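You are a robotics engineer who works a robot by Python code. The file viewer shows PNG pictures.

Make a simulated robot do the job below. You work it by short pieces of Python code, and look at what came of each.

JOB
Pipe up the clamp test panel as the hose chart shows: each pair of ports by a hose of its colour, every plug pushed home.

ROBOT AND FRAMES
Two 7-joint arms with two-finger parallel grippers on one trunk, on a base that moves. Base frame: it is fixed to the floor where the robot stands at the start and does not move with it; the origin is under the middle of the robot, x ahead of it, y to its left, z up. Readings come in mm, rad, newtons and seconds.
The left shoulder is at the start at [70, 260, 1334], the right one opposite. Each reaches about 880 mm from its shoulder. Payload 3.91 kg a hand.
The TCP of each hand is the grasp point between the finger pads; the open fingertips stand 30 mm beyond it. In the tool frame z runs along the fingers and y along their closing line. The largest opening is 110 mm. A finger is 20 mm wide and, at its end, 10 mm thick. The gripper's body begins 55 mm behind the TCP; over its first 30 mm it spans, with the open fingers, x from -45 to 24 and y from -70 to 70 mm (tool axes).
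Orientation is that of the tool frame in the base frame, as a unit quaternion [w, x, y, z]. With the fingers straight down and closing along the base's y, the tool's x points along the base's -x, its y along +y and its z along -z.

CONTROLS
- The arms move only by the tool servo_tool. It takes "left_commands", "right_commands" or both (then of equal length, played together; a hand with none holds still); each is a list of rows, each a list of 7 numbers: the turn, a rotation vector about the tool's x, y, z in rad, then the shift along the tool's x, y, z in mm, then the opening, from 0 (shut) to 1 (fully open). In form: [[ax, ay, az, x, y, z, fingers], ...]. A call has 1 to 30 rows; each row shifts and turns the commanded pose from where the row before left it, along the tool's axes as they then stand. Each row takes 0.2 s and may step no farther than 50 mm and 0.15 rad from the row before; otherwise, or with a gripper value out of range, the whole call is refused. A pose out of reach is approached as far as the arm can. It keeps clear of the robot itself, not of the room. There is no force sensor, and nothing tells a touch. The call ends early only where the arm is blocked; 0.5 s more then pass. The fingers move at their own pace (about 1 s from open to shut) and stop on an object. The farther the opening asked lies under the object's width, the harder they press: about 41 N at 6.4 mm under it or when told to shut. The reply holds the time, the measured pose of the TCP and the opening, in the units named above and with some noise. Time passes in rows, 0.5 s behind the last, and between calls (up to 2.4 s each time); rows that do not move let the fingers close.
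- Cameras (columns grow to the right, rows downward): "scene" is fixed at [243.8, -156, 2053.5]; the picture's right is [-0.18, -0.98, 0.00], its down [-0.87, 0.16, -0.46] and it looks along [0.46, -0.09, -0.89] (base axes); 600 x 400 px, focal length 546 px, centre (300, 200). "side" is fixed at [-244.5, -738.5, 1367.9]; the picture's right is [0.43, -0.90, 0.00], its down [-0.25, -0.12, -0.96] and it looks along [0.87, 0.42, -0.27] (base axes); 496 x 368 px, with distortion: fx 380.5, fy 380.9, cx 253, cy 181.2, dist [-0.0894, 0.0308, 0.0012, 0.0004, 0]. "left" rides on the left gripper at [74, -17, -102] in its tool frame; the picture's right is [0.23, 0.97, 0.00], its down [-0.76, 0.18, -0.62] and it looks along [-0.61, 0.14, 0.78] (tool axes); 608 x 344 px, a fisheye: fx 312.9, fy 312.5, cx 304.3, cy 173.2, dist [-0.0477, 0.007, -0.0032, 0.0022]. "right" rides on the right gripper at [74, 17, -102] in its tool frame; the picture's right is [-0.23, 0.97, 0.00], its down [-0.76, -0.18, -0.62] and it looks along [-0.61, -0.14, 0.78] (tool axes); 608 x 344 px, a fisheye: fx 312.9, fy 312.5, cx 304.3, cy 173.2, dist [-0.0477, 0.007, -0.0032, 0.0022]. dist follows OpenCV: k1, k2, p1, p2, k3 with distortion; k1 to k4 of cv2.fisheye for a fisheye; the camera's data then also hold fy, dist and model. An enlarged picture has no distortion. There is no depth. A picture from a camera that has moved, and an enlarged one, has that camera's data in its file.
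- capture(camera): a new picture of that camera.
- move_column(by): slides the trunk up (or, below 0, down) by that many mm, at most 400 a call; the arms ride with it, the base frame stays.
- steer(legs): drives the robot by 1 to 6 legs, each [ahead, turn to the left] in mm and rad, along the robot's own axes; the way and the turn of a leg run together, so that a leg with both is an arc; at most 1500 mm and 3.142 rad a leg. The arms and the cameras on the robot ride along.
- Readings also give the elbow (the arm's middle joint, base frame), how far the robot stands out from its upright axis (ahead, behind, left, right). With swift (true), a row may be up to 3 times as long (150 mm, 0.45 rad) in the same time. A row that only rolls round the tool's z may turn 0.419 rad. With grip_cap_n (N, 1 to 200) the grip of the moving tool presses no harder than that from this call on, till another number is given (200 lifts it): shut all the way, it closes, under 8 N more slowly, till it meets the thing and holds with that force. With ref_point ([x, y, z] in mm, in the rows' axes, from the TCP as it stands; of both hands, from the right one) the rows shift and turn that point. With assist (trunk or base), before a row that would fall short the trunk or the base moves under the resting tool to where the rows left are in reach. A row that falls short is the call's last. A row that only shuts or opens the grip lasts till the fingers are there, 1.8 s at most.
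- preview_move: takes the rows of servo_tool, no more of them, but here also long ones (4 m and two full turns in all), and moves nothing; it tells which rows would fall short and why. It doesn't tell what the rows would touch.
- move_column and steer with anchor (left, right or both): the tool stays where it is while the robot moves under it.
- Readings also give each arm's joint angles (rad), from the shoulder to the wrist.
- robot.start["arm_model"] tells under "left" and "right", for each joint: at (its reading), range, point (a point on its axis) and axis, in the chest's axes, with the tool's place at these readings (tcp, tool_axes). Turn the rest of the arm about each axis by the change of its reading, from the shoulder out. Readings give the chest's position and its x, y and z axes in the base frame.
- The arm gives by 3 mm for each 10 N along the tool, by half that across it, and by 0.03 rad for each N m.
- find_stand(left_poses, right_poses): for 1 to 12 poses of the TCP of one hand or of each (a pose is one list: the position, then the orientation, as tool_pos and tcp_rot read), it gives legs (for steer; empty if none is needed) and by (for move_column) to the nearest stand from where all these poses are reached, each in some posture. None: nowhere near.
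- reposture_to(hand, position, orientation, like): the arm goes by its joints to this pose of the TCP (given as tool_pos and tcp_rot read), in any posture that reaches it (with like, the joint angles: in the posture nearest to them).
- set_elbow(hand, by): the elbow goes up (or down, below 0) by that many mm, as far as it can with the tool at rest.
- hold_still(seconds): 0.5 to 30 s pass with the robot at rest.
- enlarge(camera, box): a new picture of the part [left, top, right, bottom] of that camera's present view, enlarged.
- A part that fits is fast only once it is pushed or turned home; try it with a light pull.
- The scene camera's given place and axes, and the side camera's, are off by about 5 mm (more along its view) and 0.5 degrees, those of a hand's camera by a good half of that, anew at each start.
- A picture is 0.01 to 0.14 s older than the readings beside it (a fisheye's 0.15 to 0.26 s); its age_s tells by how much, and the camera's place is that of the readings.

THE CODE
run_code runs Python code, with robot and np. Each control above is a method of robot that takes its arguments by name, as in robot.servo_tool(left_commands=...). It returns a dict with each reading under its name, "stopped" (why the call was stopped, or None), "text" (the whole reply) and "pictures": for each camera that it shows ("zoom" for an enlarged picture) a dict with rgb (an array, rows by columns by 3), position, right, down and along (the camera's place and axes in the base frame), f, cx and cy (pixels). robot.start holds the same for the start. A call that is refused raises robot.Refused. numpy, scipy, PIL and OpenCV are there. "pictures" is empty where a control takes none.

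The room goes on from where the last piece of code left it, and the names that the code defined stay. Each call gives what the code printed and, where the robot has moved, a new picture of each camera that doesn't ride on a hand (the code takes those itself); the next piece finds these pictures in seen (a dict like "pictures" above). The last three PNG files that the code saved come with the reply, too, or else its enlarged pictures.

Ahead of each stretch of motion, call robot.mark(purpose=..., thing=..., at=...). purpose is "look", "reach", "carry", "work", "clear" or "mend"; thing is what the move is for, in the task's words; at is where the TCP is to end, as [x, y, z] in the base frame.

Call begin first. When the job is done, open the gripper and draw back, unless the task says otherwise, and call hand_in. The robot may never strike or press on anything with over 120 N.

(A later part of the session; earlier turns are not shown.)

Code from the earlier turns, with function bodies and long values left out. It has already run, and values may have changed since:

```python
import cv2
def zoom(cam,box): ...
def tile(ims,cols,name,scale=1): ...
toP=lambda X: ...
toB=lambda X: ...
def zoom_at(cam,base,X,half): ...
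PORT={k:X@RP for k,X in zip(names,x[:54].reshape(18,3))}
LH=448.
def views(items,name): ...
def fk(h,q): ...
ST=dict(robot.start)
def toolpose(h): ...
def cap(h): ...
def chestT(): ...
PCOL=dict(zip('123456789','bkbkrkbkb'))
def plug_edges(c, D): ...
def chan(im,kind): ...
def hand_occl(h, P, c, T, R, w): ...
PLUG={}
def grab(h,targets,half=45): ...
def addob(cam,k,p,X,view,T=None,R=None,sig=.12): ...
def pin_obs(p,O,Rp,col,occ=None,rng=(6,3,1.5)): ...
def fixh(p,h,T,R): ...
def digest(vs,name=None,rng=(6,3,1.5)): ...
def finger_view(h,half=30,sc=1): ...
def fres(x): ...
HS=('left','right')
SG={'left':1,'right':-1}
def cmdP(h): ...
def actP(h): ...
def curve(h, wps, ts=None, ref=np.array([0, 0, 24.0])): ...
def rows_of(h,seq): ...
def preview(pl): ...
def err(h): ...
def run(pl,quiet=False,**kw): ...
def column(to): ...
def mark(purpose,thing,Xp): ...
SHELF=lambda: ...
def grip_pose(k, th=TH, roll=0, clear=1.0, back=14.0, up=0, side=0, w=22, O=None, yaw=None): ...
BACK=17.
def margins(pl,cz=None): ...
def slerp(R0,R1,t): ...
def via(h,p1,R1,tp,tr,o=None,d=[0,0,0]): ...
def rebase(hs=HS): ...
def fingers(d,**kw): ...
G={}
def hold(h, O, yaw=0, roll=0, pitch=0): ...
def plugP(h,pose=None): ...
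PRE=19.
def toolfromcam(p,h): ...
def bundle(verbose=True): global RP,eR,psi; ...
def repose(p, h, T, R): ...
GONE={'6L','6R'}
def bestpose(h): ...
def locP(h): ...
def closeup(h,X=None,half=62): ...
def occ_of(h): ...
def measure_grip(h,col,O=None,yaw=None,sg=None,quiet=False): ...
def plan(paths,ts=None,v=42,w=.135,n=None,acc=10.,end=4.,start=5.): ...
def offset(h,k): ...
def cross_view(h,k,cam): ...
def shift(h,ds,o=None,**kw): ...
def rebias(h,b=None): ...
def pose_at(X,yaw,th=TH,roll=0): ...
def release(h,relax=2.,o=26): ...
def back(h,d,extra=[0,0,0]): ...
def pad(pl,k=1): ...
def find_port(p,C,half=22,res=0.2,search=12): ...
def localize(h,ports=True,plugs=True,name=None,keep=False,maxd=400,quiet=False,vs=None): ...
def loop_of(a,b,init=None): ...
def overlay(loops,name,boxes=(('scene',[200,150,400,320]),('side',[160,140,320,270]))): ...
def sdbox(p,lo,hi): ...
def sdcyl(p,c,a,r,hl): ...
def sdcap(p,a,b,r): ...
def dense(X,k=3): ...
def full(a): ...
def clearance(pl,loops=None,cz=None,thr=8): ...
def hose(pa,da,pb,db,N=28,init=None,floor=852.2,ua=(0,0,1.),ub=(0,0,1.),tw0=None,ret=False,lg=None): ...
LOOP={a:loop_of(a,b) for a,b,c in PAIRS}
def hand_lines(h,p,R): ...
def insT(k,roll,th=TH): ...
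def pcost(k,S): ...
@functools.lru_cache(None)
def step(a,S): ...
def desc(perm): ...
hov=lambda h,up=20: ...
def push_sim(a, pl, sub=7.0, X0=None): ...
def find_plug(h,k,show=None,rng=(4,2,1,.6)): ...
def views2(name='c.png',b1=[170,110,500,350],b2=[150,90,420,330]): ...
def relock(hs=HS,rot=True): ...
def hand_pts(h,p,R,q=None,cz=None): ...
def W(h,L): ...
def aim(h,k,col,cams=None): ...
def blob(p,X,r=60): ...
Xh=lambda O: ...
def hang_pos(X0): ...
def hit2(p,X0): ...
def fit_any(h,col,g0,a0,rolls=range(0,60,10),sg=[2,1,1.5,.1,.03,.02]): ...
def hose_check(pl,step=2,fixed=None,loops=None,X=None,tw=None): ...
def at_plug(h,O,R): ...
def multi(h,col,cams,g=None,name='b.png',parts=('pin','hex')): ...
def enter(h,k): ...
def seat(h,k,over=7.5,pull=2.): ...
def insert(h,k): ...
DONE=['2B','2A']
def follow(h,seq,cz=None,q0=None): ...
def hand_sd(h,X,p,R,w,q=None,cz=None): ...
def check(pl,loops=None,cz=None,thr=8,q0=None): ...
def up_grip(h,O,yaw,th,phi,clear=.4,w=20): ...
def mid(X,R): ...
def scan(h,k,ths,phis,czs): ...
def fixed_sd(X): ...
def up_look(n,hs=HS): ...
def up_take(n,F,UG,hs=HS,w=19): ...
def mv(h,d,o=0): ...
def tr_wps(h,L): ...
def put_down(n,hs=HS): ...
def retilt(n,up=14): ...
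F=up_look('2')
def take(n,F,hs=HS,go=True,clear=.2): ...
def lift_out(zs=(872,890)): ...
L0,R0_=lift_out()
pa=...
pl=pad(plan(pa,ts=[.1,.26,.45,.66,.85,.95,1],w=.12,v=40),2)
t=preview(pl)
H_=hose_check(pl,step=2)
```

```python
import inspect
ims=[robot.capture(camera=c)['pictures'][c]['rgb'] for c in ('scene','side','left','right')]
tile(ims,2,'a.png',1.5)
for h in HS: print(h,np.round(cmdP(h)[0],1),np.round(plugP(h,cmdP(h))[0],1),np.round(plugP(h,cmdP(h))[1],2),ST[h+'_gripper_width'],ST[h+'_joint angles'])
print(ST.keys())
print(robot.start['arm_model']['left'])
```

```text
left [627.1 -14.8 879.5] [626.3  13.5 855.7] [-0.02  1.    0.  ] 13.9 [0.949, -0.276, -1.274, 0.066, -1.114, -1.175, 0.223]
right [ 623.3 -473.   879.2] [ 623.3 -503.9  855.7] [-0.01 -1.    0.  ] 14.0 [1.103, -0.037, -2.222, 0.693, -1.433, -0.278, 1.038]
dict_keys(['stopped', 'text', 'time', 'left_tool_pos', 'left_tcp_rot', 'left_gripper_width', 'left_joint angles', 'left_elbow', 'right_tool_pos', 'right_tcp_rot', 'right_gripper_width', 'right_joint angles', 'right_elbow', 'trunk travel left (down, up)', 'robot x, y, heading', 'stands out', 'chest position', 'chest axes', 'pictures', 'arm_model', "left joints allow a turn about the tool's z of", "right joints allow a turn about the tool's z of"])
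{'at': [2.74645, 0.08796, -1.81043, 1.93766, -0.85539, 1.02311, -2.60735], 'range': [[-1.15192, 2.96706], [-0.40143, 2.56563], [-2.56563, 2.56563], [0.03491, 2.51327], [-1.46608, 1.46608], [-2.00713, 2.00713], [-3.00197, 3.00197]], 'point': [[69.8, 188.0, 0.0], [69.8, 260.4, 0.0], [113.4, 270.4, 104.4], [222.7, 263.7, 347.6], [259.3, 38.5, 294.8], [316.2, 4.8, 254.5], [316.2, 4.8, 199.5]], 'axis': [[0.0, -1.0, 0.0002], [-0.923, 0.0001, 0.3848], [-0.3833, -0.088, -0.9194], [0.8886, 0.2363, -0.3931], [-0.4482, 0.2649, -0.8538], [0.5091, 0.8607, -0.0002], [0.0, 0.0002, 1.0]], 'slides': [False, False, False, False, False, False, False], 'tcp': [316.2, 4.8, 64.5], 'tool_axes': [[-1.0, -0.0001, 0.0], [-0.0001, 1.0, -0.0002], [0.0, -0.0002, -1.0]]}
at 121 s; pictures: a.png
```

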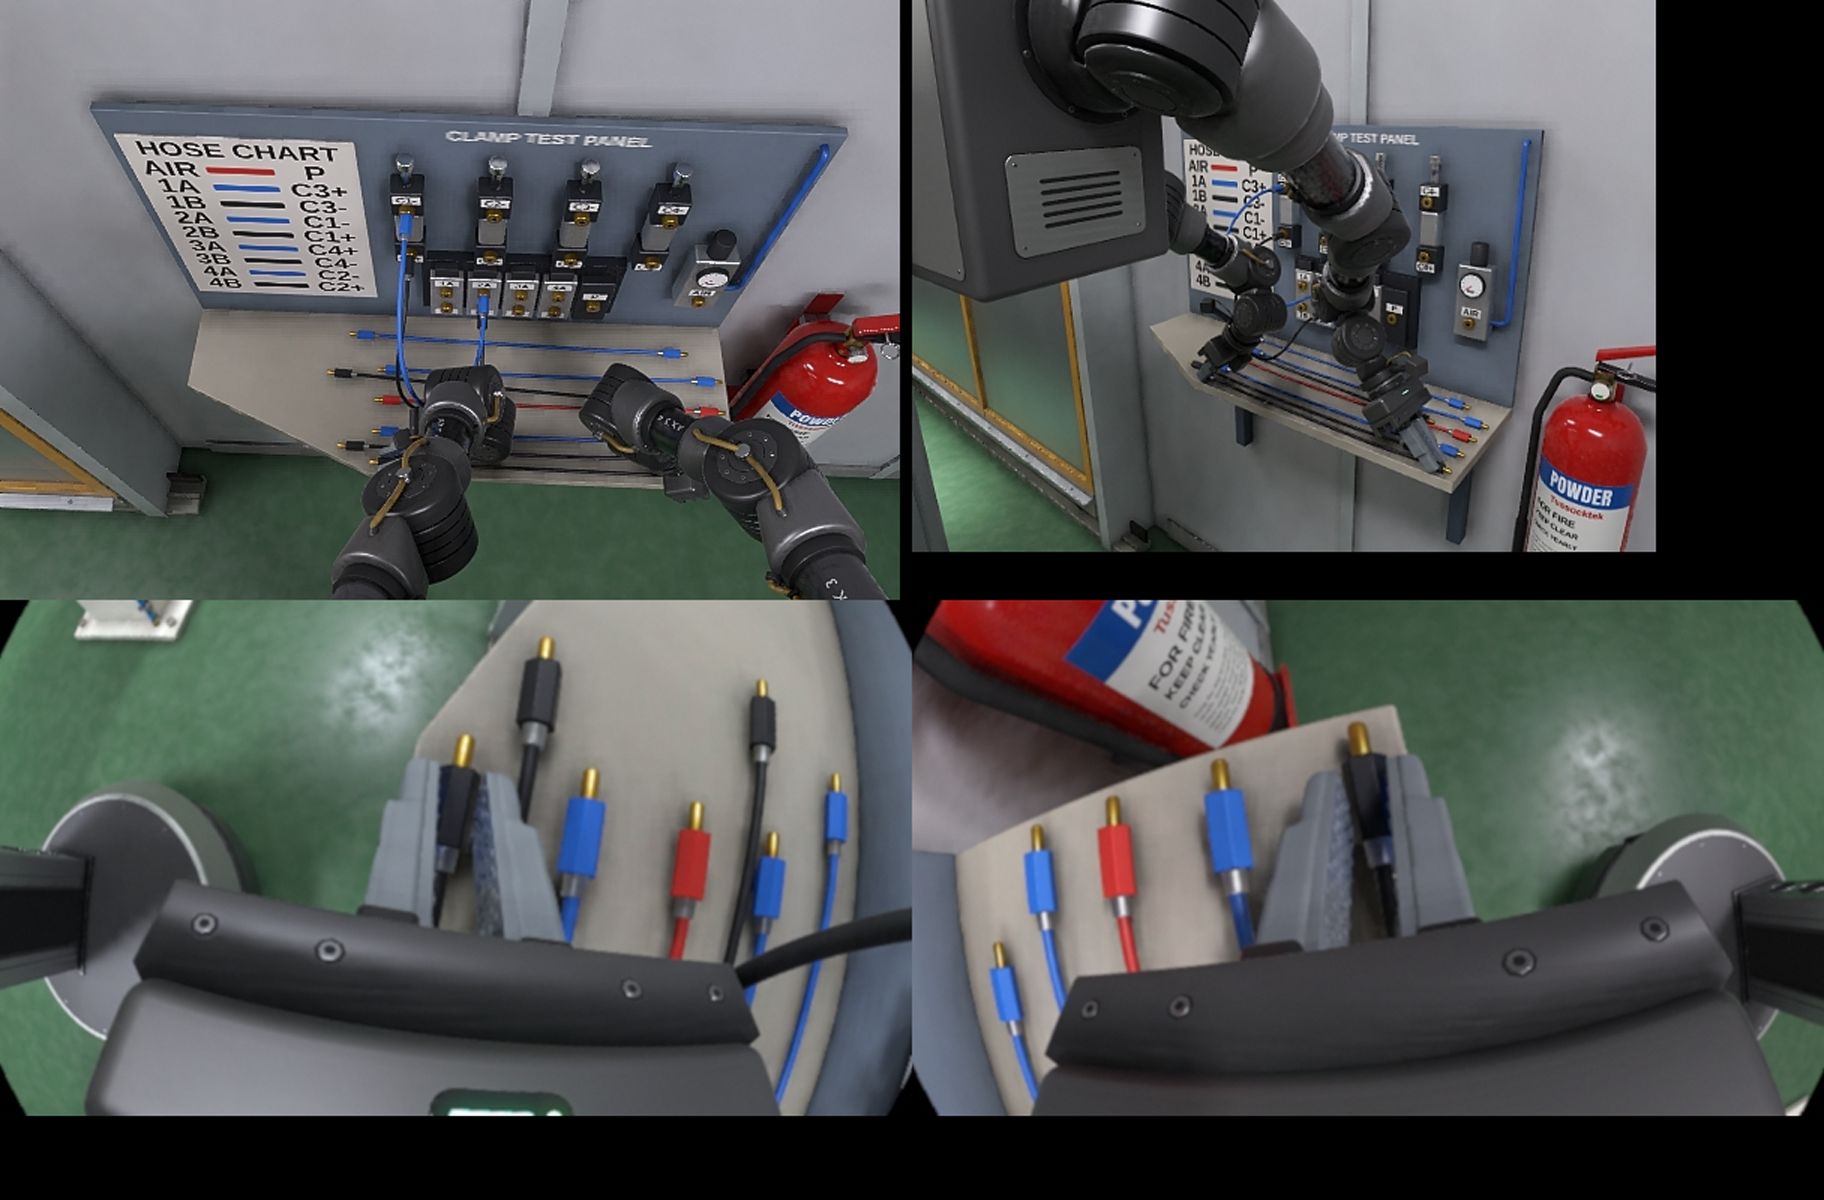

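```python
print(ST['left_elbow'],toP(np.array(ST['left_elbow'])),ST['right_elbow'],ST['chest position'],PRE)
def mk(L,R,ts): return pad(plan({'left':W('left',L),'right':W('right',R)},ts=ts),2)
C=PORT['C2+']
ts=[.1,.24,.42,.62,.85,.95,1]
Rr=[([624,-478,872],-76),([616,-420,890],-45),([615,-375,940],-20),([650,-375,985],-6),([705,-378,1000],0),([717,-376,1000],0),([720,-375,1000],0)]
opts={
 'a':[([627,8,874],72),([618,10,892],40,-5),([615,10,965],12,-15),([620,-60,1090],0,-15),([735,-137,1122],0,-5),(C-[36,0,0],),(C-[PRE,0,0],)],
 'b':[([627,8,874],72),([618,15,892],38,-8),([612,25,965],8,-22),([612,-50,1090],-4,-22),([735,-137,1122],0,-6),(C-[36,0,0],),(C-[PRE,0,0],)],
 'c':[([627,8,874],72),([620,20,890],42),([630,40,965],16,-5),([630,-20,1100],0,-12),([735,-135,1122],0,-4),(C-[36,0,0],),(C-[PRE,0,0],)],
}
PL={}
for k,L in opts.items():
    pl=mk(L,Rr,ts);PL[k]=pl;print(k,len(pl['left']),preview(pl)[:400]);check(pl)
```

```text
[436.8, -164.4, 1226.9] [ 461.709  -68.166 1226.9  ] [408.7, -513.4, 1239.5] [55.0, -228.2, 1424.9] 19.0
a 25 left hand would fall short: row 5, 6, 7, 8, 9, 10, 11, 12, 13, 14, 15, 20, 21, 22 (row 5: the arm would meet the robot's body; short by 5.0 mm and 0.087 rad; another posture of the arm reaches the last pose; with assist the robot looks for a place from which the rows are in reach)
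left margin 0.04@2 panel 56@0 q [ 1.6  0.1 -1.9  1.4 -1.  -0.7 -0.4] near: 0:-13 2B/neck, 1:-10 2A/wrist, 2:-12 2B/body, 3:-18 2A/wrist, 4:-11 2B/body, 5:-5 2B/rail, 6:4 2B/rail
right margin 0.02@2 panel 57@0 q [ 1.3  0.5 -1.9  1.8 -0.9 -1.  -0.5] near: 
hand-hand 59 at 4
b 26 left hand would fall short: row 5, 6, 7, 8, 9, 10, 11, 12, 13, 14, 19, 20, 21, 22, 23 (row 5: the arm would meet the robot's body; short by 5.0 mm and 0.105 rad; another posture of the arm reaches the last pose; with assist the robot looks for a place from which the rows are in reach)
left margin 0.04@2 panel 56@0 q [ 1.6  0.1 -1.9  1.4 -1.  -0.6 -0.4] near: 0:-13 2B/neck, 1:-9 2A/wrist, 2:-12 2B/body, 3:-17 2B/body, 4:-11 2B/body, 5:-5 2B/rail, 6:6 2B/rail
right margin 0.02@2 panel 57@0 q [ 1.3  0.5 -1.9  1.8 -0.9 -1.  -0.5] near: 
hand-hand 59 at 3
c 25 left hand would fall short: row 5, 6, 7, 8, 9, 10, 11, 12, 13, 14, 15, 19, 20, 21, 22 (row 5: the arm would meet the robot's body; short by 5.0 mm and 0.087 rad; another posture of the arm reaches the last pose; with assist the robot looks for a place from which the rows are in reach)
left margin 0.04@2 panel 57@0 q [ 1.5  0.1 -1.8  1.4 -1.  -0.7 -0.4] near: 0:-13 2B/neck, 1:-9 2A/wrist, 2:-12 2B/body, 3:-18 2A/wrist, 4:-11 2B/body, 5:-6 2B/body, 6:1 2B/body
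right margin 0.02@2 panel 57@0 q [ 1.3  0.5 -1.9  1.8 -0.9 -1.  -0.5] near: 
hand-hand 59 at 3
at 121 s; pictures: scene, side
```

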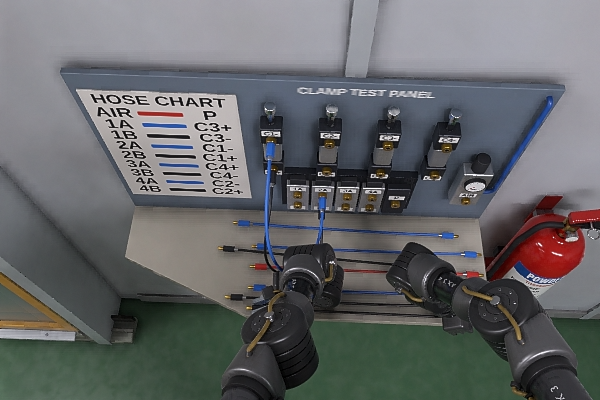

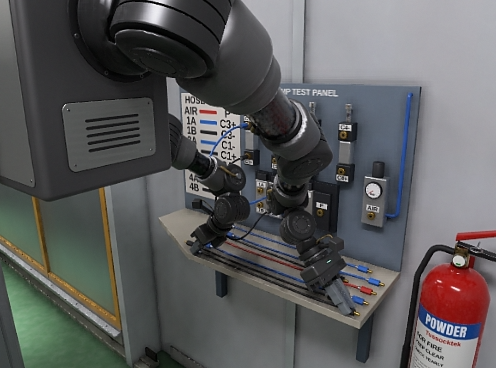

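```python
pl=PL['a'];M,Q=follow('left',pl['left'])
c,Rc=chestT()
for i in range(0,23):
    tt,Rt,pts,ax=fk('left',Q[i]);O,a=plugP('left',pl['left'][i]);print(i,np.round(O),round(np.degrees(np.arctan2(a[1],a[0]))),np.round(Q[i],2),'elbow',np.round(pts[3]))
print(preview({'left':pl['left']}))
```

```text
0 [627.  13. 858.] 89 [ 0.92 -0.21 -1.18  0.24 -1.19 -1.32  0.28] elbow [ 367.  154. -212.]
1 [627.  11. 862.] 86 [ 0.89 -0.16 -1.15  0.36 -1.29 -1.38  0.34] elbow [ 365.  170. -221.]
2 [627.   9. 867.] 80 [ 0.87 -0.12 -1.14  0.5  -1.43 -1.44  0.42] elbow [ 362.  186. -231.]
3 [627.   8. 873.] 73 [ 0.69 -0.03 -0.83  0.82 -1.39 -1.8   0.17] elbow [ 326.  225. -278.]
4 [626.   8. 878.] 65 [ 0.6   0.05 -0.84  1.08 -1.26 -1.84 -0.07] elbow [ 301.  257. -302.]
5 [624.   9. 881.] 58 [ 0.56  0.14 -0.92  1.27 -1.16 -1.8  -0.21] elbow [ 288.  289. -310.]
6 [621.   9. 885.] 50 [ 0.57  0.23 -1.03  1.42 -1.09 -1.73 -0.29] elbow [ 284.  322. -307.]
7 [619.  10. 889.] 43 [ 0.61  0.33 -1.17  1.54 -1.04 -1.64 -0.32] elbow [ 290.  355. -295.]
8 [617.  10. 898.] 35 [ 0.69  0.41 -1.34  1.65 -0.99 -1.54 -0.3 ] elbow [ 305.  385. -271.]
9 [617.  10. 911.] 28 [ 0.86  0.5  -1.6   1.77 -0.88 -1.42 -0.25] elbow [ 332.  413. -228.]
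10 [616.  11. 929.] 21 [ 1.1   0.53 -1.97  1.89 -0.61 -1.3  -0.25] elbow [ 368.  429. -164.]
11 [615.  10. 954.] 14 [ 1.33  0.54 -2.32  2.   -0.18 -1.21 -0.44] elbow [ 391.  435. -102.]
12 [615.   3. 994.] 8 [ 1.39  0.62 -2.3   2.1  -0.13 -1.16 -0.61] elbow [383. 460. -79.]
13 [ 616.  -16. 1032.] 4 [ 1.41  0.64 -2.12  2.17 -0.45 -1.14 -0.47] elbow [382. 466. -68.]
14 [ 618.  -39. 1068.] 1 [ 1.47  0.57 -2.02  2.23 -0.82 -1.1  -0.16] elbow [400. 442. -46.]
15 [ 623.  -69. 1095.] 0 [ 1.57  0.43 -2.01  2.24 -1.07 -1.03  0.16] elbow [426. 392. -12.]
16 [ 649.  -97. 1109.] 0 [ 1.64  0.31 -2.    2.14 -1.12 -0.92  0.23] elbow [439. 349.  12.]
17 [ 682. -119. 1117.] 0 [ 1.66  0.23 -1.99  2.   -1.12 -0.83  0.17] elbow [444. 320.  23.]
18 [ 719. -135. 1121.] 0 [ 1.67  0.17 -1.97  1.83 -1.09 -0.74  0.04] elbow [447. 297.  26.]
19 [ 757. -138. 1119.] 0 [ 1.65  0.14 -1.96  1.65 -1.06 -0.68 -0.11] elbow [448. 283.  20.]
20 [ 785. -138. 1113.] 0 [ 1.63  0.11 -1.95  1.51 -1.03 -0.65 -0.24] elbow [449. 272.  10.]
21 [ 803. -138. 1112.] 0 [ 1.61  0.1  -1.93  1.43 -1.   -0.63 -0.33] elbow [449. 269.   2.]
22 [ 812. -138. 1112.] 0 [ 1.59  0.1  -1.9   1.38 -0.99 -0.63 -0.39] elbow [449. 269.  -4.]
left hand would fall short: row 5, 6, 7, 8, 9, 10, 11, 12, 13, 14, 15, 20, 21, 22 (row 5: the arm would meet the robot's body; short by 5.0 mm and 0.087 rad; another posture of the arm reaches the last pose; with assist the robot looks for a place from which the rows are in reach)
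at 121 s; pictures: scene, side
```

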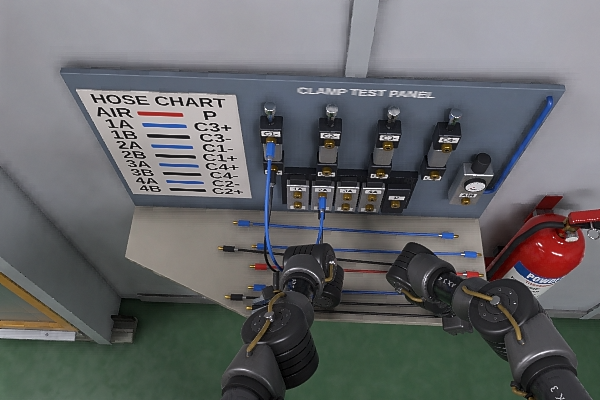

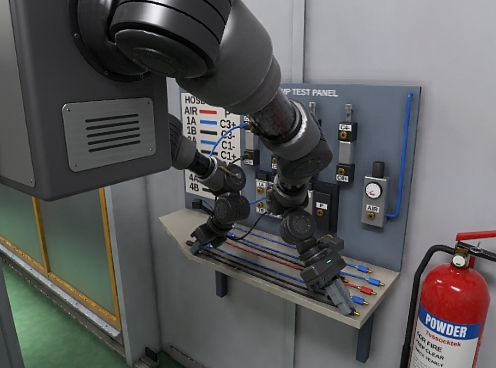

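```python
import itertools,time
t0=time.time()
for r1,r2,r3,ds in itertools.product((-10,-20),(-20,-35),(-20,),(0,25)):
    L=[([626,10,874],76,r1),([618,10+ds,895],44,r2),([615,10+ds,965],12,r3),([620,-60+ds,1090],0,-12),([735,-137,1122],0,-4),(C-[36,0,0],),(C-[PRE,0,0],)]
    pl=mk(L,Rr,ts);M,Q=follow('left',pl['left']);print(r1,r2,r3,ds,len(pl['left']),'q6min %.2f q5min %.2f'%(Q[:,5].min(),Q[:,4].min()),preview(pl)[:200])
print(time.time()-t0)
```

```text
-10 -20 -20 0 26 q6min -1.81 q5min -1.46 every row is in reach
-10 -20 -20 25 26 q6min -1.82 q5min -1.46 every row is in reach
-10 -35 -20 0 27 q6min -1.82 q5min -1.46 left hand would fall short: row 11, 12, 13, 14 (row 11: joint 3 at its end (1 is at the shoulder); short by 8.0 mm and 0.087 rad; another posture of the arm reaches the last pose; with assist the robo
-10 -35 -20 25 27 q6min -1.82 q5min -1.46 left hand would fall short: row 10 (row 10: joint 3 at its end (1 is at the shoulder); short by 3.0 mm and 0.052 rad; another posture of the arm reaches the last pose; with assist the robot looks for 
-20 -20 -20 0 26 q6min -1.77 q5min -1.46 every row is in reach
-20 -20 -20 25 27 q6min -1.77 q5min -1.45 every row is in reach
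-20 -35 -20 0 27 q6min -1.76 q5min -1.46 left hand would fall short: row 11, 12, 13, 14 (row 11: joint 3 at its end (1 is at the shoulder); short by 7.0 mm and 0.087 rad; another posture of the arm reaches the last pose; with assist the robo
-20 -35 -20 25 28 q6min -1.77 q5min -1.45 left hand would fall short: row 11, 12, 13, 14 (row 11: joint 3 at its end (1 is at the shoulder); short by 8.0 mm and 0.105 rad; another posture of the arm reaches the last pose; with assist the robo
10.059383392333984
at 121 s; pictures: scene, side
```

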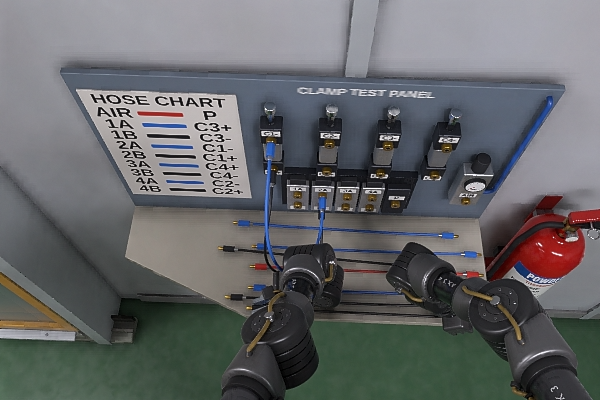

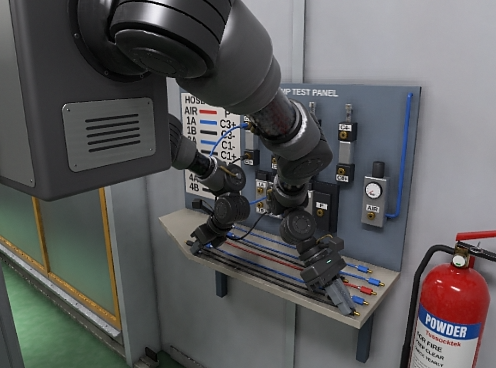

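```python
L=[([626,9,874],76,-14),([616,6,897],44,-20),([612,4,968],12,-17),([618,-62,1090],0,-12),([735,-137,1122],0,-4),(C-[36,0,0],),(C-[PRE,0,0],)]
Rr=[([623,-478,873],-77,5),([614,-420,895],-45,8),([612,-375,942],-20,4),([650,-375,985],-6),([705,-378,1000],0),([717,-376,1000],0),([720,-375,1000],0)]
pl=mk(L,Rr,ts);print(len(pl['left']),preview(pl));check(pl);Xs=hose_check(pl)
# finger height over shelf in first rows
for h in HS:
    print(h,[round((hand_pts(h,p,R)[38:50,2].min()-849.2),1) for p,R,o in pl[h][:9]])
print(LH,[round(np.linalg.norm(plugP('left',a)[0]-35*plugP('left',a)[1]-plugP('right',b)[0]+35*plugP('right',b)[1])) for a,b in zip(pl['left'],pl['right'])])
```

```text
26 every row is in reach
left margin 0.00@2 panel 56@0 q [ 1.6  0.1 -1.9  1.4 -1.  -0.6 -0.4] near: 0:-13 2B/neck, 1:-8 2B/neck, 2:-11 2B/body, 3:-16 2B/body, 4:-6 2B/body, 5:3 2B/rail
right margin 0.02@2 panel 57@0 q [ 1.3  0.5 -1.9  1.8 -0.9 -1.  -0.5] near: 
hand-hand 61 at 3
1: ch440 z834 tw-0.0 hand35 2B:105 | 3: ch424 z815 tw-0.1 hand41 2B:103 | 5: ch402 z825 tw-0.2 hand41 2B:101 | 7: ch383 z840 tw-0.2 hand41 2B:104 | 9: ch369 z861 tw-0.2 hand41 2B:99 | 11: ch360 z892 tw-0.3 hand41 2B:87 | 13: ch358 z940 tw-0.5 hand38 2B:65 | 15: ch337 z973 tw-0.8 hand35 2A:59 | 17: ch298 z987 tw-1.0 hand36 2A:57 | 19: ch272 z992 tw-0.9 hand36 2A:87 | 21: ch273 z992 tw-0.7 hand37 2A:76 | 23: ch277 z993 tw-0.6 hand37 2A:72 | 25: ch277 z993 tw-0.6 hand37 2A:72
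left [np.float64(2.6), np.float64(4.6), np.float64(7.8), np.float64(12.5), np.float64(18.1), np.float64(22.3), np.float64(26.1), np.float64(30.7), np.float64(37.7)]
right [np.float64(2.4), np.float64(4.9), np.float64(8.6), np.float64(13.8), np.float64(19.5), np.float64(23.9), np.float64(27.9), np.float64(32.5), np.float64(38.6)]
448.0 [445, 441, 434, 424, 413, 402, 392, 383, 376, 370, 364, 360, 360, 359, 350, 338, 319, 299, 282, 272, 272, 273, 276, 278, 278, 278]
at 121 s; pictures: scene, side
```

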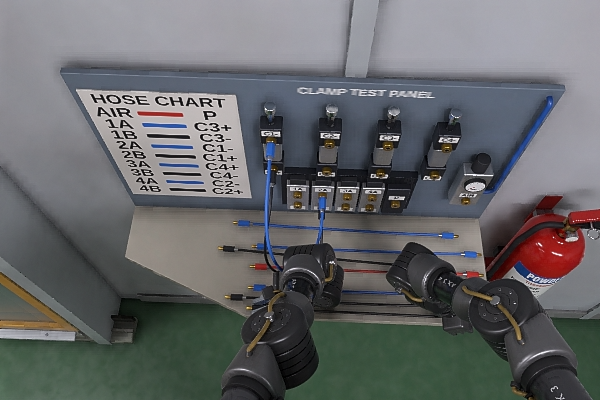

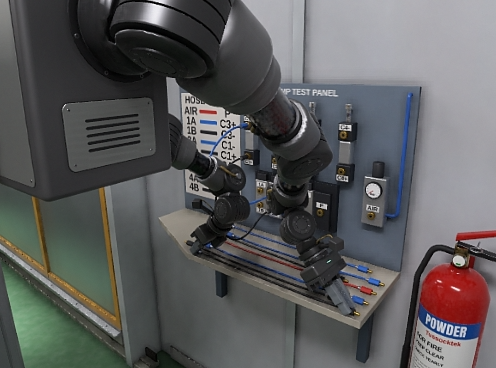

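```python
mark('carry','black hose to port C2+',pl['left'][-1][0]);run(pl)
print([ST[h+'_gripper_width'] for h in HS])
if min(ST[h+'_gripper_width'] for h in HS)>10: d=aim('left','C2+',PCOL['2'])
```

```text
left rows 26 t 126.3 err [-1.97  1.5  -0.29 -0.51 -0.22 -0.12] w 13.9 q [ 1.68  0.05 -2.1   1.42 -0.88 -0.54 -0.25] chest z 1427.6
right rows 26 t 126.3 err [-1.08 -2.08 -0.62  0.04  0.1  -0.22] w 14.0 q [ 1.48  0.41 -2.17  1.8  -0.77 -0.94 -0.29] chest z 1427.6
[13.9, 14.0]
left seen C2+:0.5 C3+:0.6 P:0.2 1A:0.2 4A:0.6 1B:0.4 4B:0.4 
   loc-reading [ 0.45 -0.64  0.19] loc-cam [ 0.59 -0.07  0.47] loc-cmd [-1.54  0.86 -0.11] [-0.54 -0.18 -0.07] sd [0.19 0.19 0.17]
left plug in tool [ 4.523 -0.021 36.466] axis [0.737 0.006 0.676] fit [-0.29  0.17 -0.  ] [-3.7 -0.   0.1] 38 0.11
   left front-port [-20.81   0.96  -0.07] tip [-7.91  0.96 -0.03] axis deg (y,z) [0.  0.2]
at 126 s; pictures: scene, side, b.png
```

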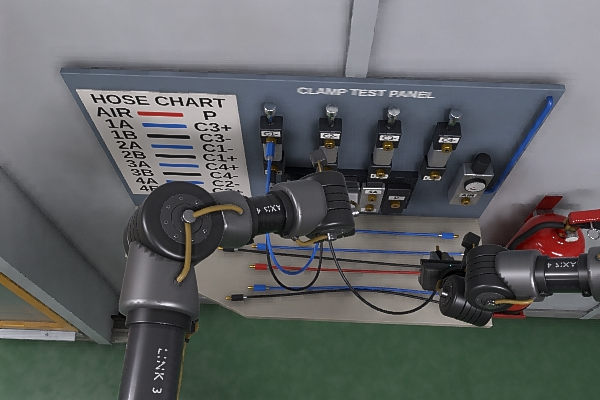

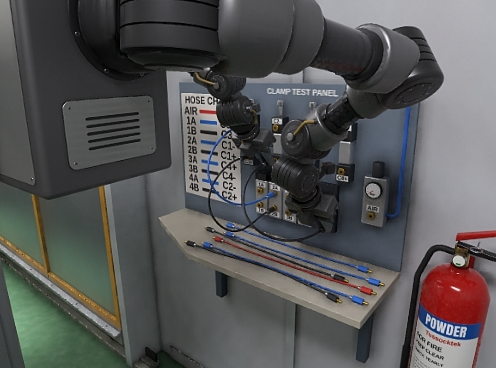

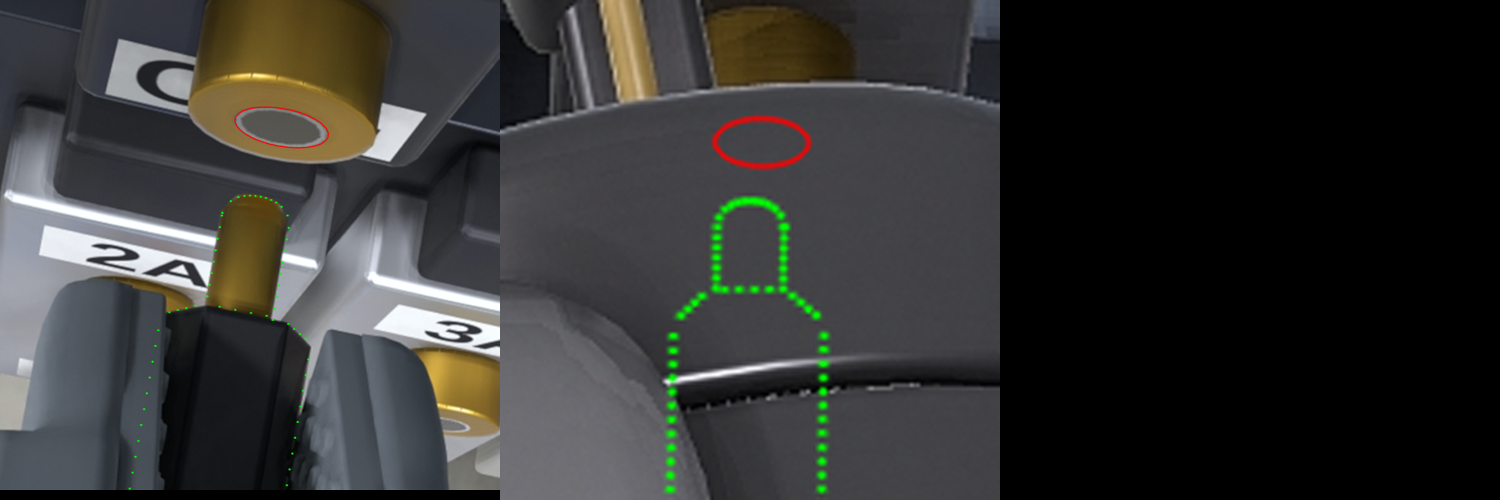

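```python
ok=insert('left','C2+');print(ok)
```

```text
entered: front [-8.93 -0.06  0.72]
pressed: front [ 0.6  -0.25  0.41] w 13.9
pulled: front [ 0.19 -0.    0.83]
True
at 130 s; pictures: scene, side, b.png
```

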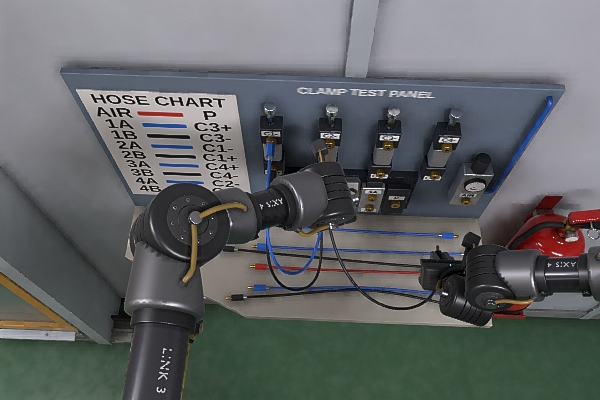

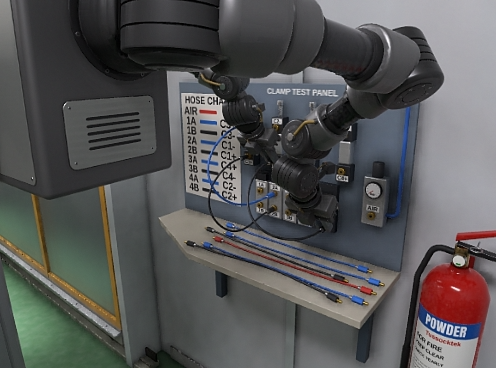

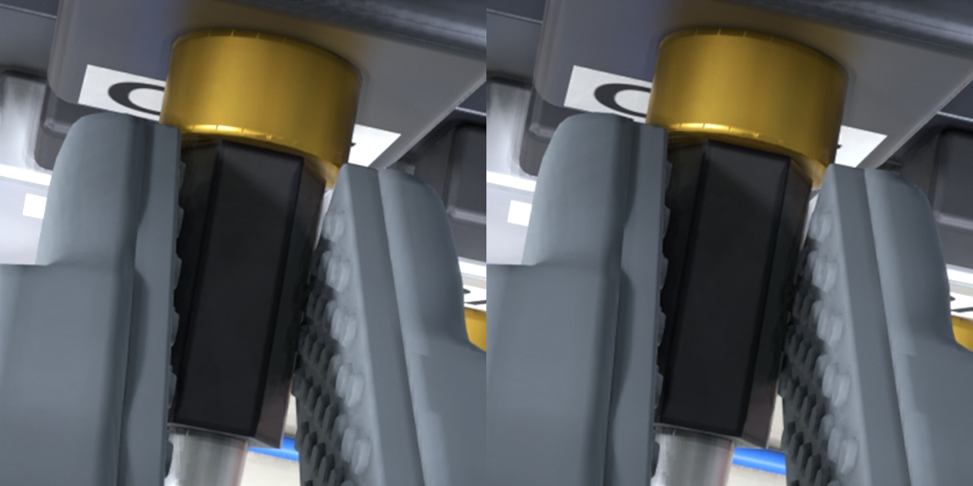

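```python
print(PLUG['4L'],PLUG['4R'],PLUG['5R'],PLUG['3L'],PLUG['3R'],PLUG['1L'],PLUG['1R'])
print(LOOP.keys())
DONE.append('4B')
print('cols phi 0,8,15,22 x cz 1380,1425: margin/fixed/loops')
scan('left','4L',(0,10,20,30),(0,8,15,22),(1380,1425))
scan('right','4R',(-10,0,10,20),(0,8,15,22),(1380,1425))
DONE.pop()
```

```text
[array([767.82 ,  93.296, 855.698]), np.float64(1.5344686884565193)] [array([ 737.811, -423.052,  855.698]), np.float64(-1.6251112968807888)] [array([ 725.084, -503.223,  855.698]), np.float64(-1.5655681779342345)] [array([776.217,  13.77 , 855.698]), np.float64(1.5584373414837145)] [array([ 776.16 , -503.381,  855.698]), np.float64(-1.5608338539473663)] [array([835.475,  63.22 , 855.698]), np.float64(1.526991201193472)] [array([ 822.242, -453.867,  855.698]), np.float64(-1.592201445002098)]
dict_keys(['AIR', '1A', '1B', '2A', '2B', '3A', '3B', '4A', '4B'])
cols phi 0,8,15,22 x cz 1380,1425: margin/fixed/loops
l 4L    0 -0.19/ 42/  2 -0.10/ 49/ 18 |  0.39/ 61/ 55  0.12/ 61/ 25 |  0.47/ 72/ 56  0.52/ 72/ 60 | -0.20/ 61/ 23 -0.25/ 61/ 23
l 4L   10 -0.06/ 23/-16 -0.13/ 39/ -7 |  0.37/ 37/ 11 -0.01/ 44/ -5 |  0.44/ 68/ 21  0.52/ 60/ 29 |  0.53/ 61/ 23  0.64/ 61/ 32
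l 4L   20 -0.10/ 10/-36 -0.17/ 25/-37 |  0.15/ 22/-26 -0.07/ 26/-23 |  0.40/ 45/ -7  0.34/ 51/ -4 |  0.46/ 56/ -6  0.57/ 56/ -4
l 4L   30 -0.15/ 16/-20 -0.22/ 23/-30 | -0.07/ 27/-25 -0.12/ 30/-23 |  0.33/ 31/-34  0.23/ 42/-12 |  0.36/ 45/-20  0.41/ 49/-20
r 4R  -10  0.35/ 36/ 99  0.32/ 37/ 99 |  0.43/ 51/ 99  0.46/ 51/ 99 |  0.50/ 62/ 99  0.53/ 62/ 99 |  0.56/ 61/ 99  0.65/ 61/ 99
r 4R    0  0.34/ 34/ 99  0.32/ 34/ 99 |  0.39/ 52/ 99  0.43/ 52/ 99 |  0.44/ 62/ 99  0.51/ 62/ 99 | -0.41/ 64/-28 -0.39/ 64/-16
r 4R   10  0.31/ 33/ 99 -0.01/ 34/ 99 |  0.35/ 51/ 99  0.39/ 51/ 99 |  0.39/ 62/ 99  0.45/ 62/ 99 |  0.43/ 61/ 99  0.51/ 61/ 99
r 4R   20 -0.03/ 38/ 83 -0.10/ 38/ 84 |  0.27/ 51/ 84  0.07/ 51/ 84 |  0.30/ 61/ 87  0.36/ 61/ 88 |  0.32/ 56/ 90  0.39/ 56/ 90
at 130 s; pictures: none, as the robot has not moved
```

```python
release('left',2.2)
UG={'left':(5,16),'right':(0,15)}
hov=up_grip('left',*PLUG['4L'],*UG['left'],w=19)
p0,R0=cmdP('left')
Lw=[(*back('left',38),26),(*pose_at([690,-125,1185],0,38,-6),24),(*pose_at([635,-45,1185],12,32,-12),22),(*pose_at([650,55,1120],45,22,-16),20),(*pose_at([735,82,985],80,8,-16),19),(hov[0]+[-4,0,55],hov[1],19)]
B=PORT['4B']
Rw=W('right',[([720,-374,1000],0),([722,-352,995],0),([735,-290,980],0),([765,-246,964],0),(B-[34,0,0],),(B-[PRE,0,0],)])
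pl=pad(plan({'left':Lw,'right':Rw},ts=[.1,.28,.45,.63,.85,1]),2)
print(len(pl['left']),preview(pl));check(pl)
FX={'left':(PORT['C2+'],np.array([1.,0,0]),np.array([0,0,1.]))}
Xs=hose_check(pl,fixed=FX)
print([int(min(d.min() for d in hand_sd('left',dense(Xs[min(i//2,len(Xs)-1)]),*pl['left'][i]).values())) for i in range(len(pl['left']))])
```

```text
left opened 26.4
22 every row is in reach
left margin 0.29@4 panel 43@0 q [ 1.2  0.3 -1.8  0.9 -0.9 -0.3  0.5] near: 
right margin 0.46@0 panel 50@19 q [ 1.1  0.1 -1.6  1.1 -0.6 -0.9 -1. ] near: 
hand-hand 142 at 5
1: ch284 z994 tw-0.6 hand36 2A:70 | 3: ch277 z992 tw-0.6 hand36 2A:67 | 5: ch254 z984 tw-0.7 hand37 2A:56 | 7: ch219 z971 tw-1.0 hand37 2A:39 | 9: ch202 z962 tw-1.2 hand37 2A:32 | 11: ch194 z956 tw-1.4 hand37 2A:31 | 13: ch191 z952 tw-1.5 hand37 2A:33 | 15: ch188 z950 tw-1.6 hand38 2A:35 | 17: ch186 z948 tw-1.7 hand38 2A:37 | 19: ch185 z948 tw-1.7 hand38 2A:38 | 21: ch185 z948 tw-1.7 hand38 2A:38
[18, 21, 37, 60, 85, 103, 117, 134, 137, 145, 153, 159, 162, 150, 146, 148, 154, 148, 145, 144, 144, 144]
at 130 s; pictures: scene, side
```

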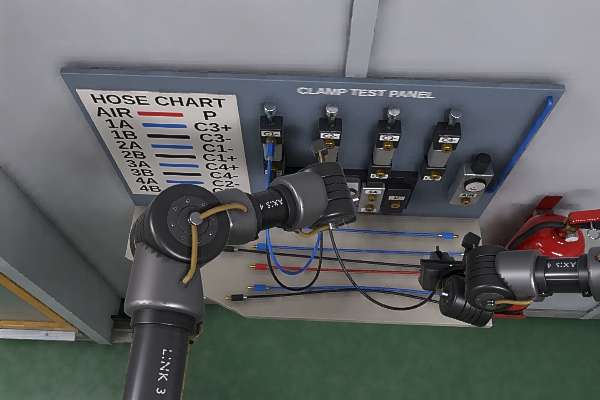

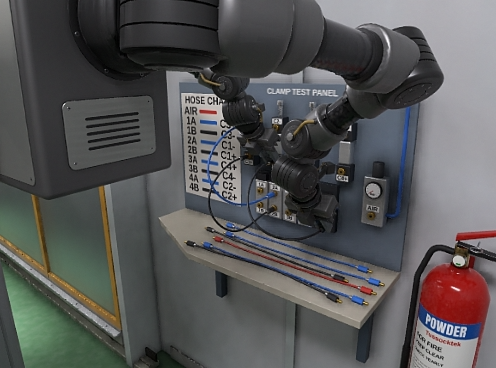

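```python
mark('carry','black hose to port 4B',pl['right'][-1][0]);run(pl)
if ST['right_gripper_width']>10: d=aim('right','4B',PCOL['2'])
```

```text
left rows 22 t 135.0 err [ 1.28  0.89 -1.83 -0.23 -0.04 -0.14] w 20.0 q [ 1.32  0.32 -2.03  0.95 -0.82 -0.14  0.65] chest z 1424.5
right rows 22 t 135.0 err [-0.08  0.07 -1.01 -0.13 -0.03 -0.04] w 14.0 q [ 1.35  0.02 -2.11  1.13 -0.7  -0.66 -0.44] chest z 1424.5
right seen P:0.3 1A:0.1 3A:0.5 4A:0.3 3B:0.0 4B:0.5 4R:1.3 7R:0.6 
   loc-reading [-0.85 -0.9  -0.07] loc-cam [ 1.21 -0.28 -0.02] loc-cmd [-0.96 -0.84 -1.11] [-0.06  0.05 -0.14] sd [0.15 0.13 0.1 ]
right plug in tool [ 7.326 -0.275 38.179] axis [ 0.744 -0.     0.669] fit [ 0.04 -0.15  0.  ] [ 2.6 -0.  -0.2] 36 0.12
   right front-port [-19.92  -1.03  -1.12] tip [-7.02 -1.1  -1.13] axis deg (y,z) [-0.3 -0. ]
at 135 s; pictures: scene, side, b.png
```

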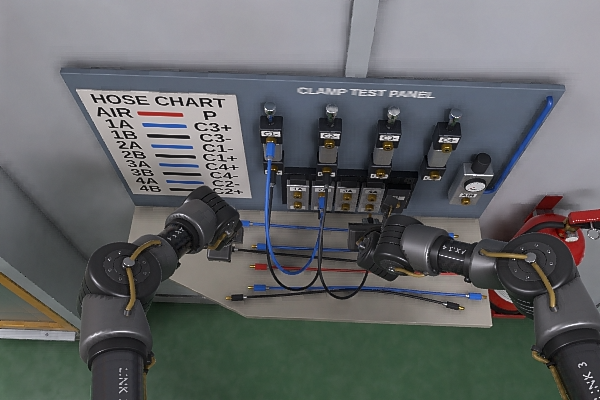

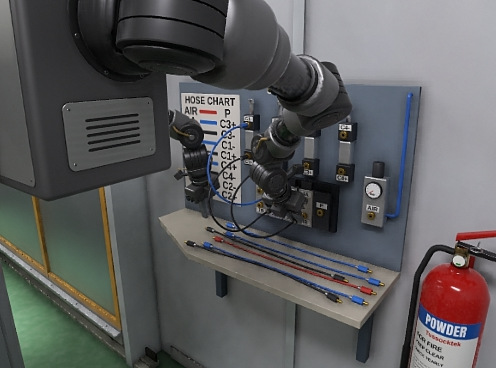

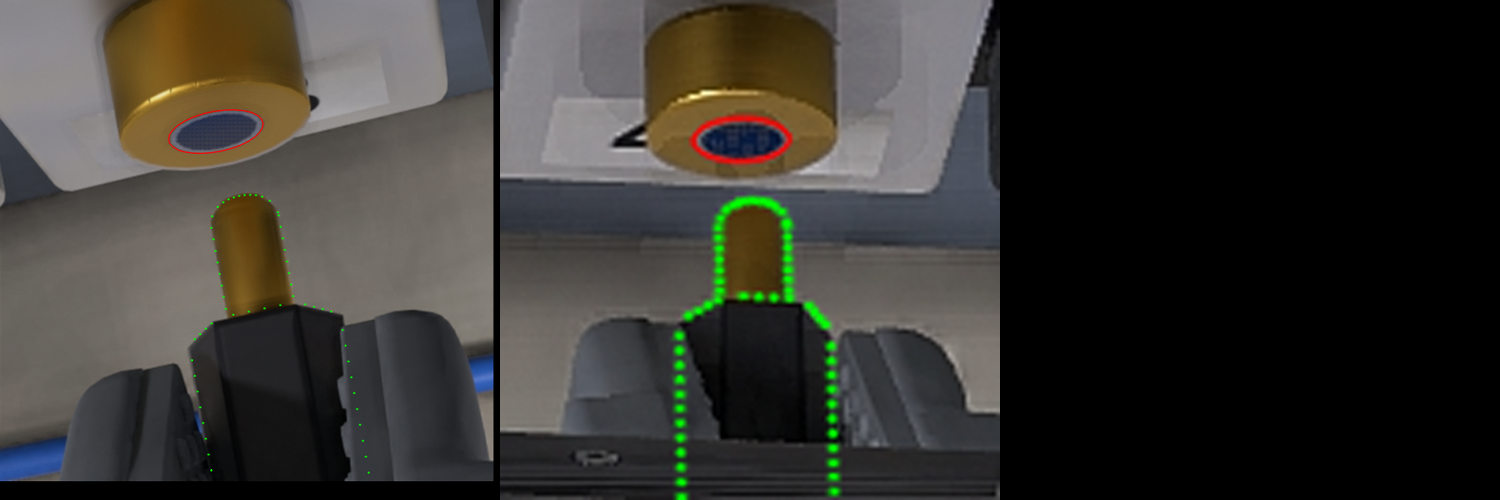

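```python
ok=insert('right','4B');print(ok)
if ok:
    DONE.append('4B')
    tile([zoom_at('scene',toB(np.array([735,-450,856.])),70)['rgb'] if False else zoom('scene',[380,215,500,335])['rgb'],zoom('side',[290,245,400,325])['rgb']],2,'c.png',1.2)
```

```text
entered: front [-8.94  0.06 -0.29]
pressed: front [ 0.65  0.03 -0.31] w 14.0
pulled: front [ 0.63  0.   -0.29]
True
at 138 s; pictures: scene, side, b.png, c.png
```

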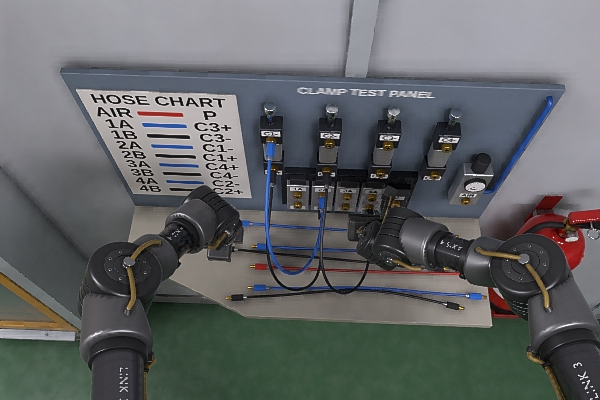

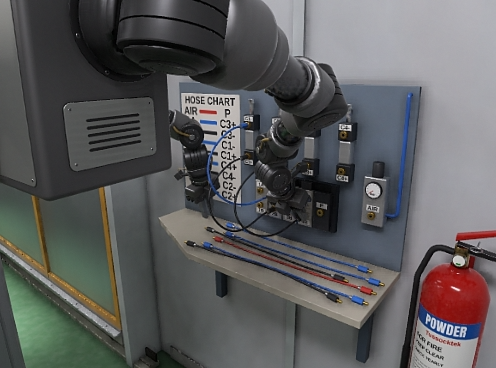

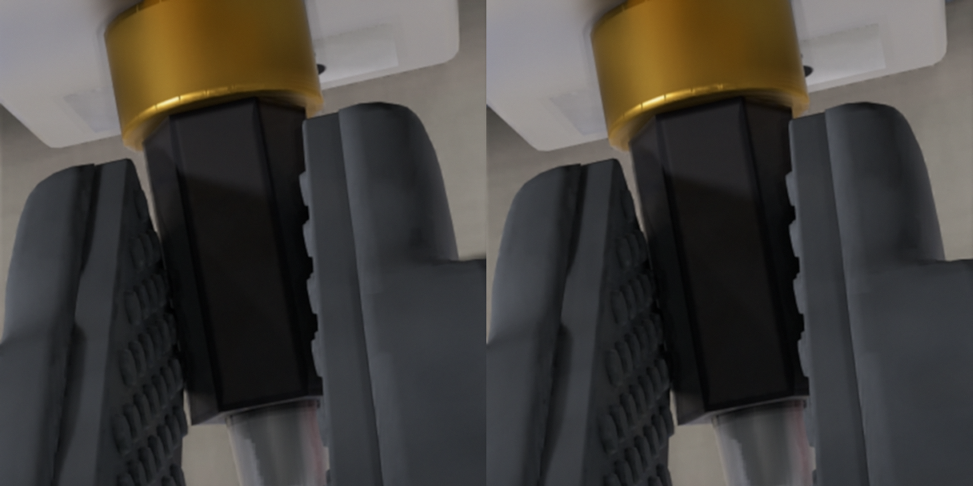

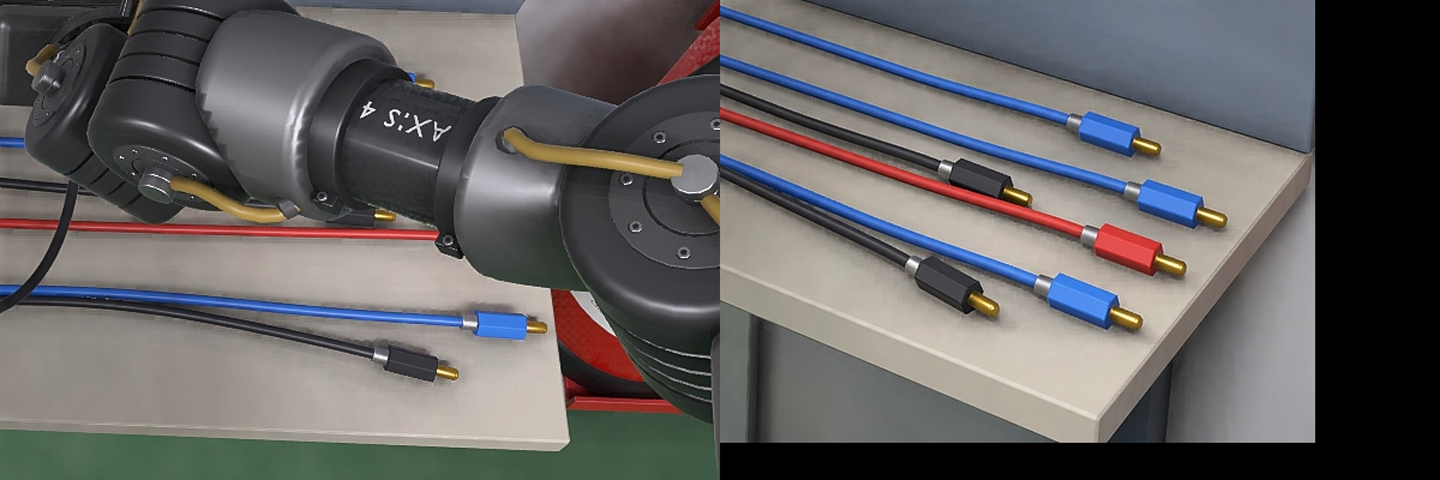

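```python
release('right',2.2)
UG={'left':(5,16),'right':(0,13)}
gR=up_grip('right',*PLUG['4R'],*UG['right'],w=20);gL=up_grip('left',*PLUG['4L'],*UG['left'],w=19)
print(np.round(gR[0],1),np.round(gR[0]+30*gR[1][:,2],1))
cs=np.array([[sx*10,sy*(10+8.5),30] for sx in(1,-1) for sy in(1,-1)])@gR[1].T+gR[0];print(np.round(cs,1))
hv=gR[0]+[12,-45,24]
Rw=[(*back('right',38),26),(*pose_at([765,-290,985],-14,32,4),24),(*pose_at([750,-385,950],-55,12,10),22),(hv+[0,4,14],gR[1],20),(hv,gR[1],20)]
pl=pad(plan({'right':Rw,'left':[(gL[0]+[0,0,14],gL[1],19)]},ts={'right':[.14,.36,.68,.92,1],'left':[1]}),2)
print(len(pl['left']),preview(pl));check(pl)
```

```text
right opened 25.8
[ 732.3 -408.7  883. ] [ 739.  -409.1  853.8]
[[ 720.5 -418.1  849.6]
 [ 756.5 -420.1  857.9]
 [ 721.6 -398.1  849.6]
 [ 757.6 -400.1  857.9]]
20 every row is in reach
left margin 0.58@13 panel 72@19 q [ 1.1  0.3 -1.6  0.7 -0.9 -0.3  0.2] near: 
right margin 0.27@8 panel 36@0 q [ 1.1  0.4 -1.5  0.9 -1.  -0.4  0.5] near: 
hand-hand 195 at 0
at 139 s; pictures: scene, side
```

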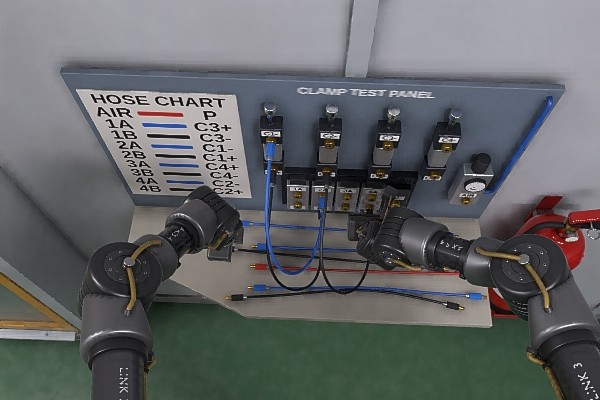

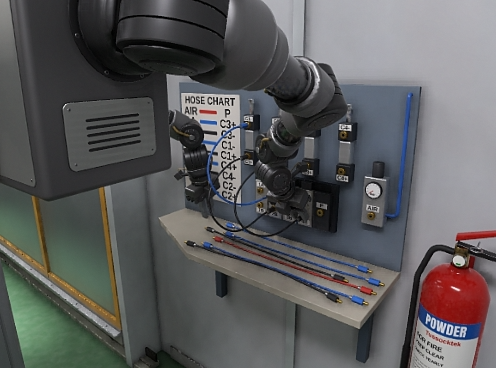

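```python
hv=gR[0]+[11,-18,30]
Rw=[(*back('right',38),26),(*pose_at([765,-285,985],-16,31,4),24),(*pose_at([752,-365,945],-60,11,10),22),(hv,gR[1],20)]
pl=pad(plan({'right':Rw,'left':[(gL[0]+[0,0,14],gL[1],19)]},ts={'right':[.16,.4,.72,1],'left':[1]}),2)
t=preview(pl);print(len(pl['left']),t);check(pl)
if t.startswith('every'):
    mark('reach','black hose',hv);run(pl);F=up_look('4')
    F5=find_plug('right','5R');tile([F['left'][1],F['right'][1],F5[1],cv2.resize(cap('right')['rgb'],None,fx=1.2,fy=1.2)],2,'a.png',1)
```

```text
20 every row is in reach
left margin 0.58@10 panel 72@19 q [ 1.1  0.3 -1.6  0.7 -0.9 -0.3  0.2] near: 
right margin 0.26@9 panel 36@0 q [ 1.1  0.4 -1.4  0.9 -1.  -0.5  0.5] near: 
hand-hand 195 at 0
right rows 20 t 143.1 err [ 1.   -1.16 -0.37  0.07 -0.19 -0.2 ] w 19.8 q [ 1.11  0.36 -1.57  0.95 -0.98 -0.38  0.57] chest z 1426.3
left rows 20 t 143.1 err [ 2.2  -1.01 -0.93 -0.23 -0.04 -0.14] w 20.0 q [ 1.22  0.24 -2.05  0.74 -0.75 -0.07  0.58] chest z 1426.3
left seen 1L:0.6 3L:0.6 4L:0.9 
   loc-reading [-0.88  0.38  0.3 ] loc-cam [-0.04  2.53 -0.65] loc-cmd [ 1.29 -0.6  -0.64] [-0.16  0.01 -0.11] sd [0.27 0.3  0.33]
right seen AIR:0.6 1R:0.4 4R:2.1 
   loc-reading [-0.5   0.5   0.45] loc-cam [-0.21 -0.95 -0.9 ] loc-cmd [ 0.48 -0.61  0.07] [ 0.17 -0.14 -0.1 ] sd [0.24 0.19 0.19]
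4L moved [-0.1  -0.09  0.  ] yaw 85.8 60 0.09
4R moved [-1.4  -0.46  0.  ] yaw -83.0 34 0.16
Traceback (most recent call last):
  File "code99", line 7, in <module>
    F5=find_plug('right','5R');tile([F['left'][1],F['right'][1],F5[1],cv2.resize(cap('right')['rgb'],None,fx=1.2,fy=1.2)],2,'a.png',1)
  File "code51", line 5, in find_plug
    O,yaw=PLUG[k];p=closeup(h,toB(O-8*Rz(yaw)[:,0]));o=fit_plug(p,toB(O),RP@Rz(yaw),PCOL[k[0]],[4,4,.05,.03,.003,.08],occ=occ_of(h),rng_mm=rng)
                    ~~~~~~~^^^^^^^^^^^^^^^^^^^^^^^^^
  File "code34", line 83, in closeup
    T,R=bestpose(h);b=repose(cap(h),h,T,R);return repose(zoom_at(h,b,T+R@[0,0,27] if X is None else X,half),h,T,R)
                                                  ~~~~~~^^^^^^^^^^^^^^^^^^^^^^^^^^^^^^^^^^^^^^^^^^^^^^^^^^^^^^^^^^
  File "code34", line 42, in repose
    q=dict(p);c=MOUNT[h];q['position']=T+R@(NOMP[h]+c[:3]);A=R@Rot.from_rotvec(c[3:]).as_matrix()@NOMA[h].T
TypeError: 'NoneType' object is not iterable
at 143 s; pictures: scene, side, a.png
```

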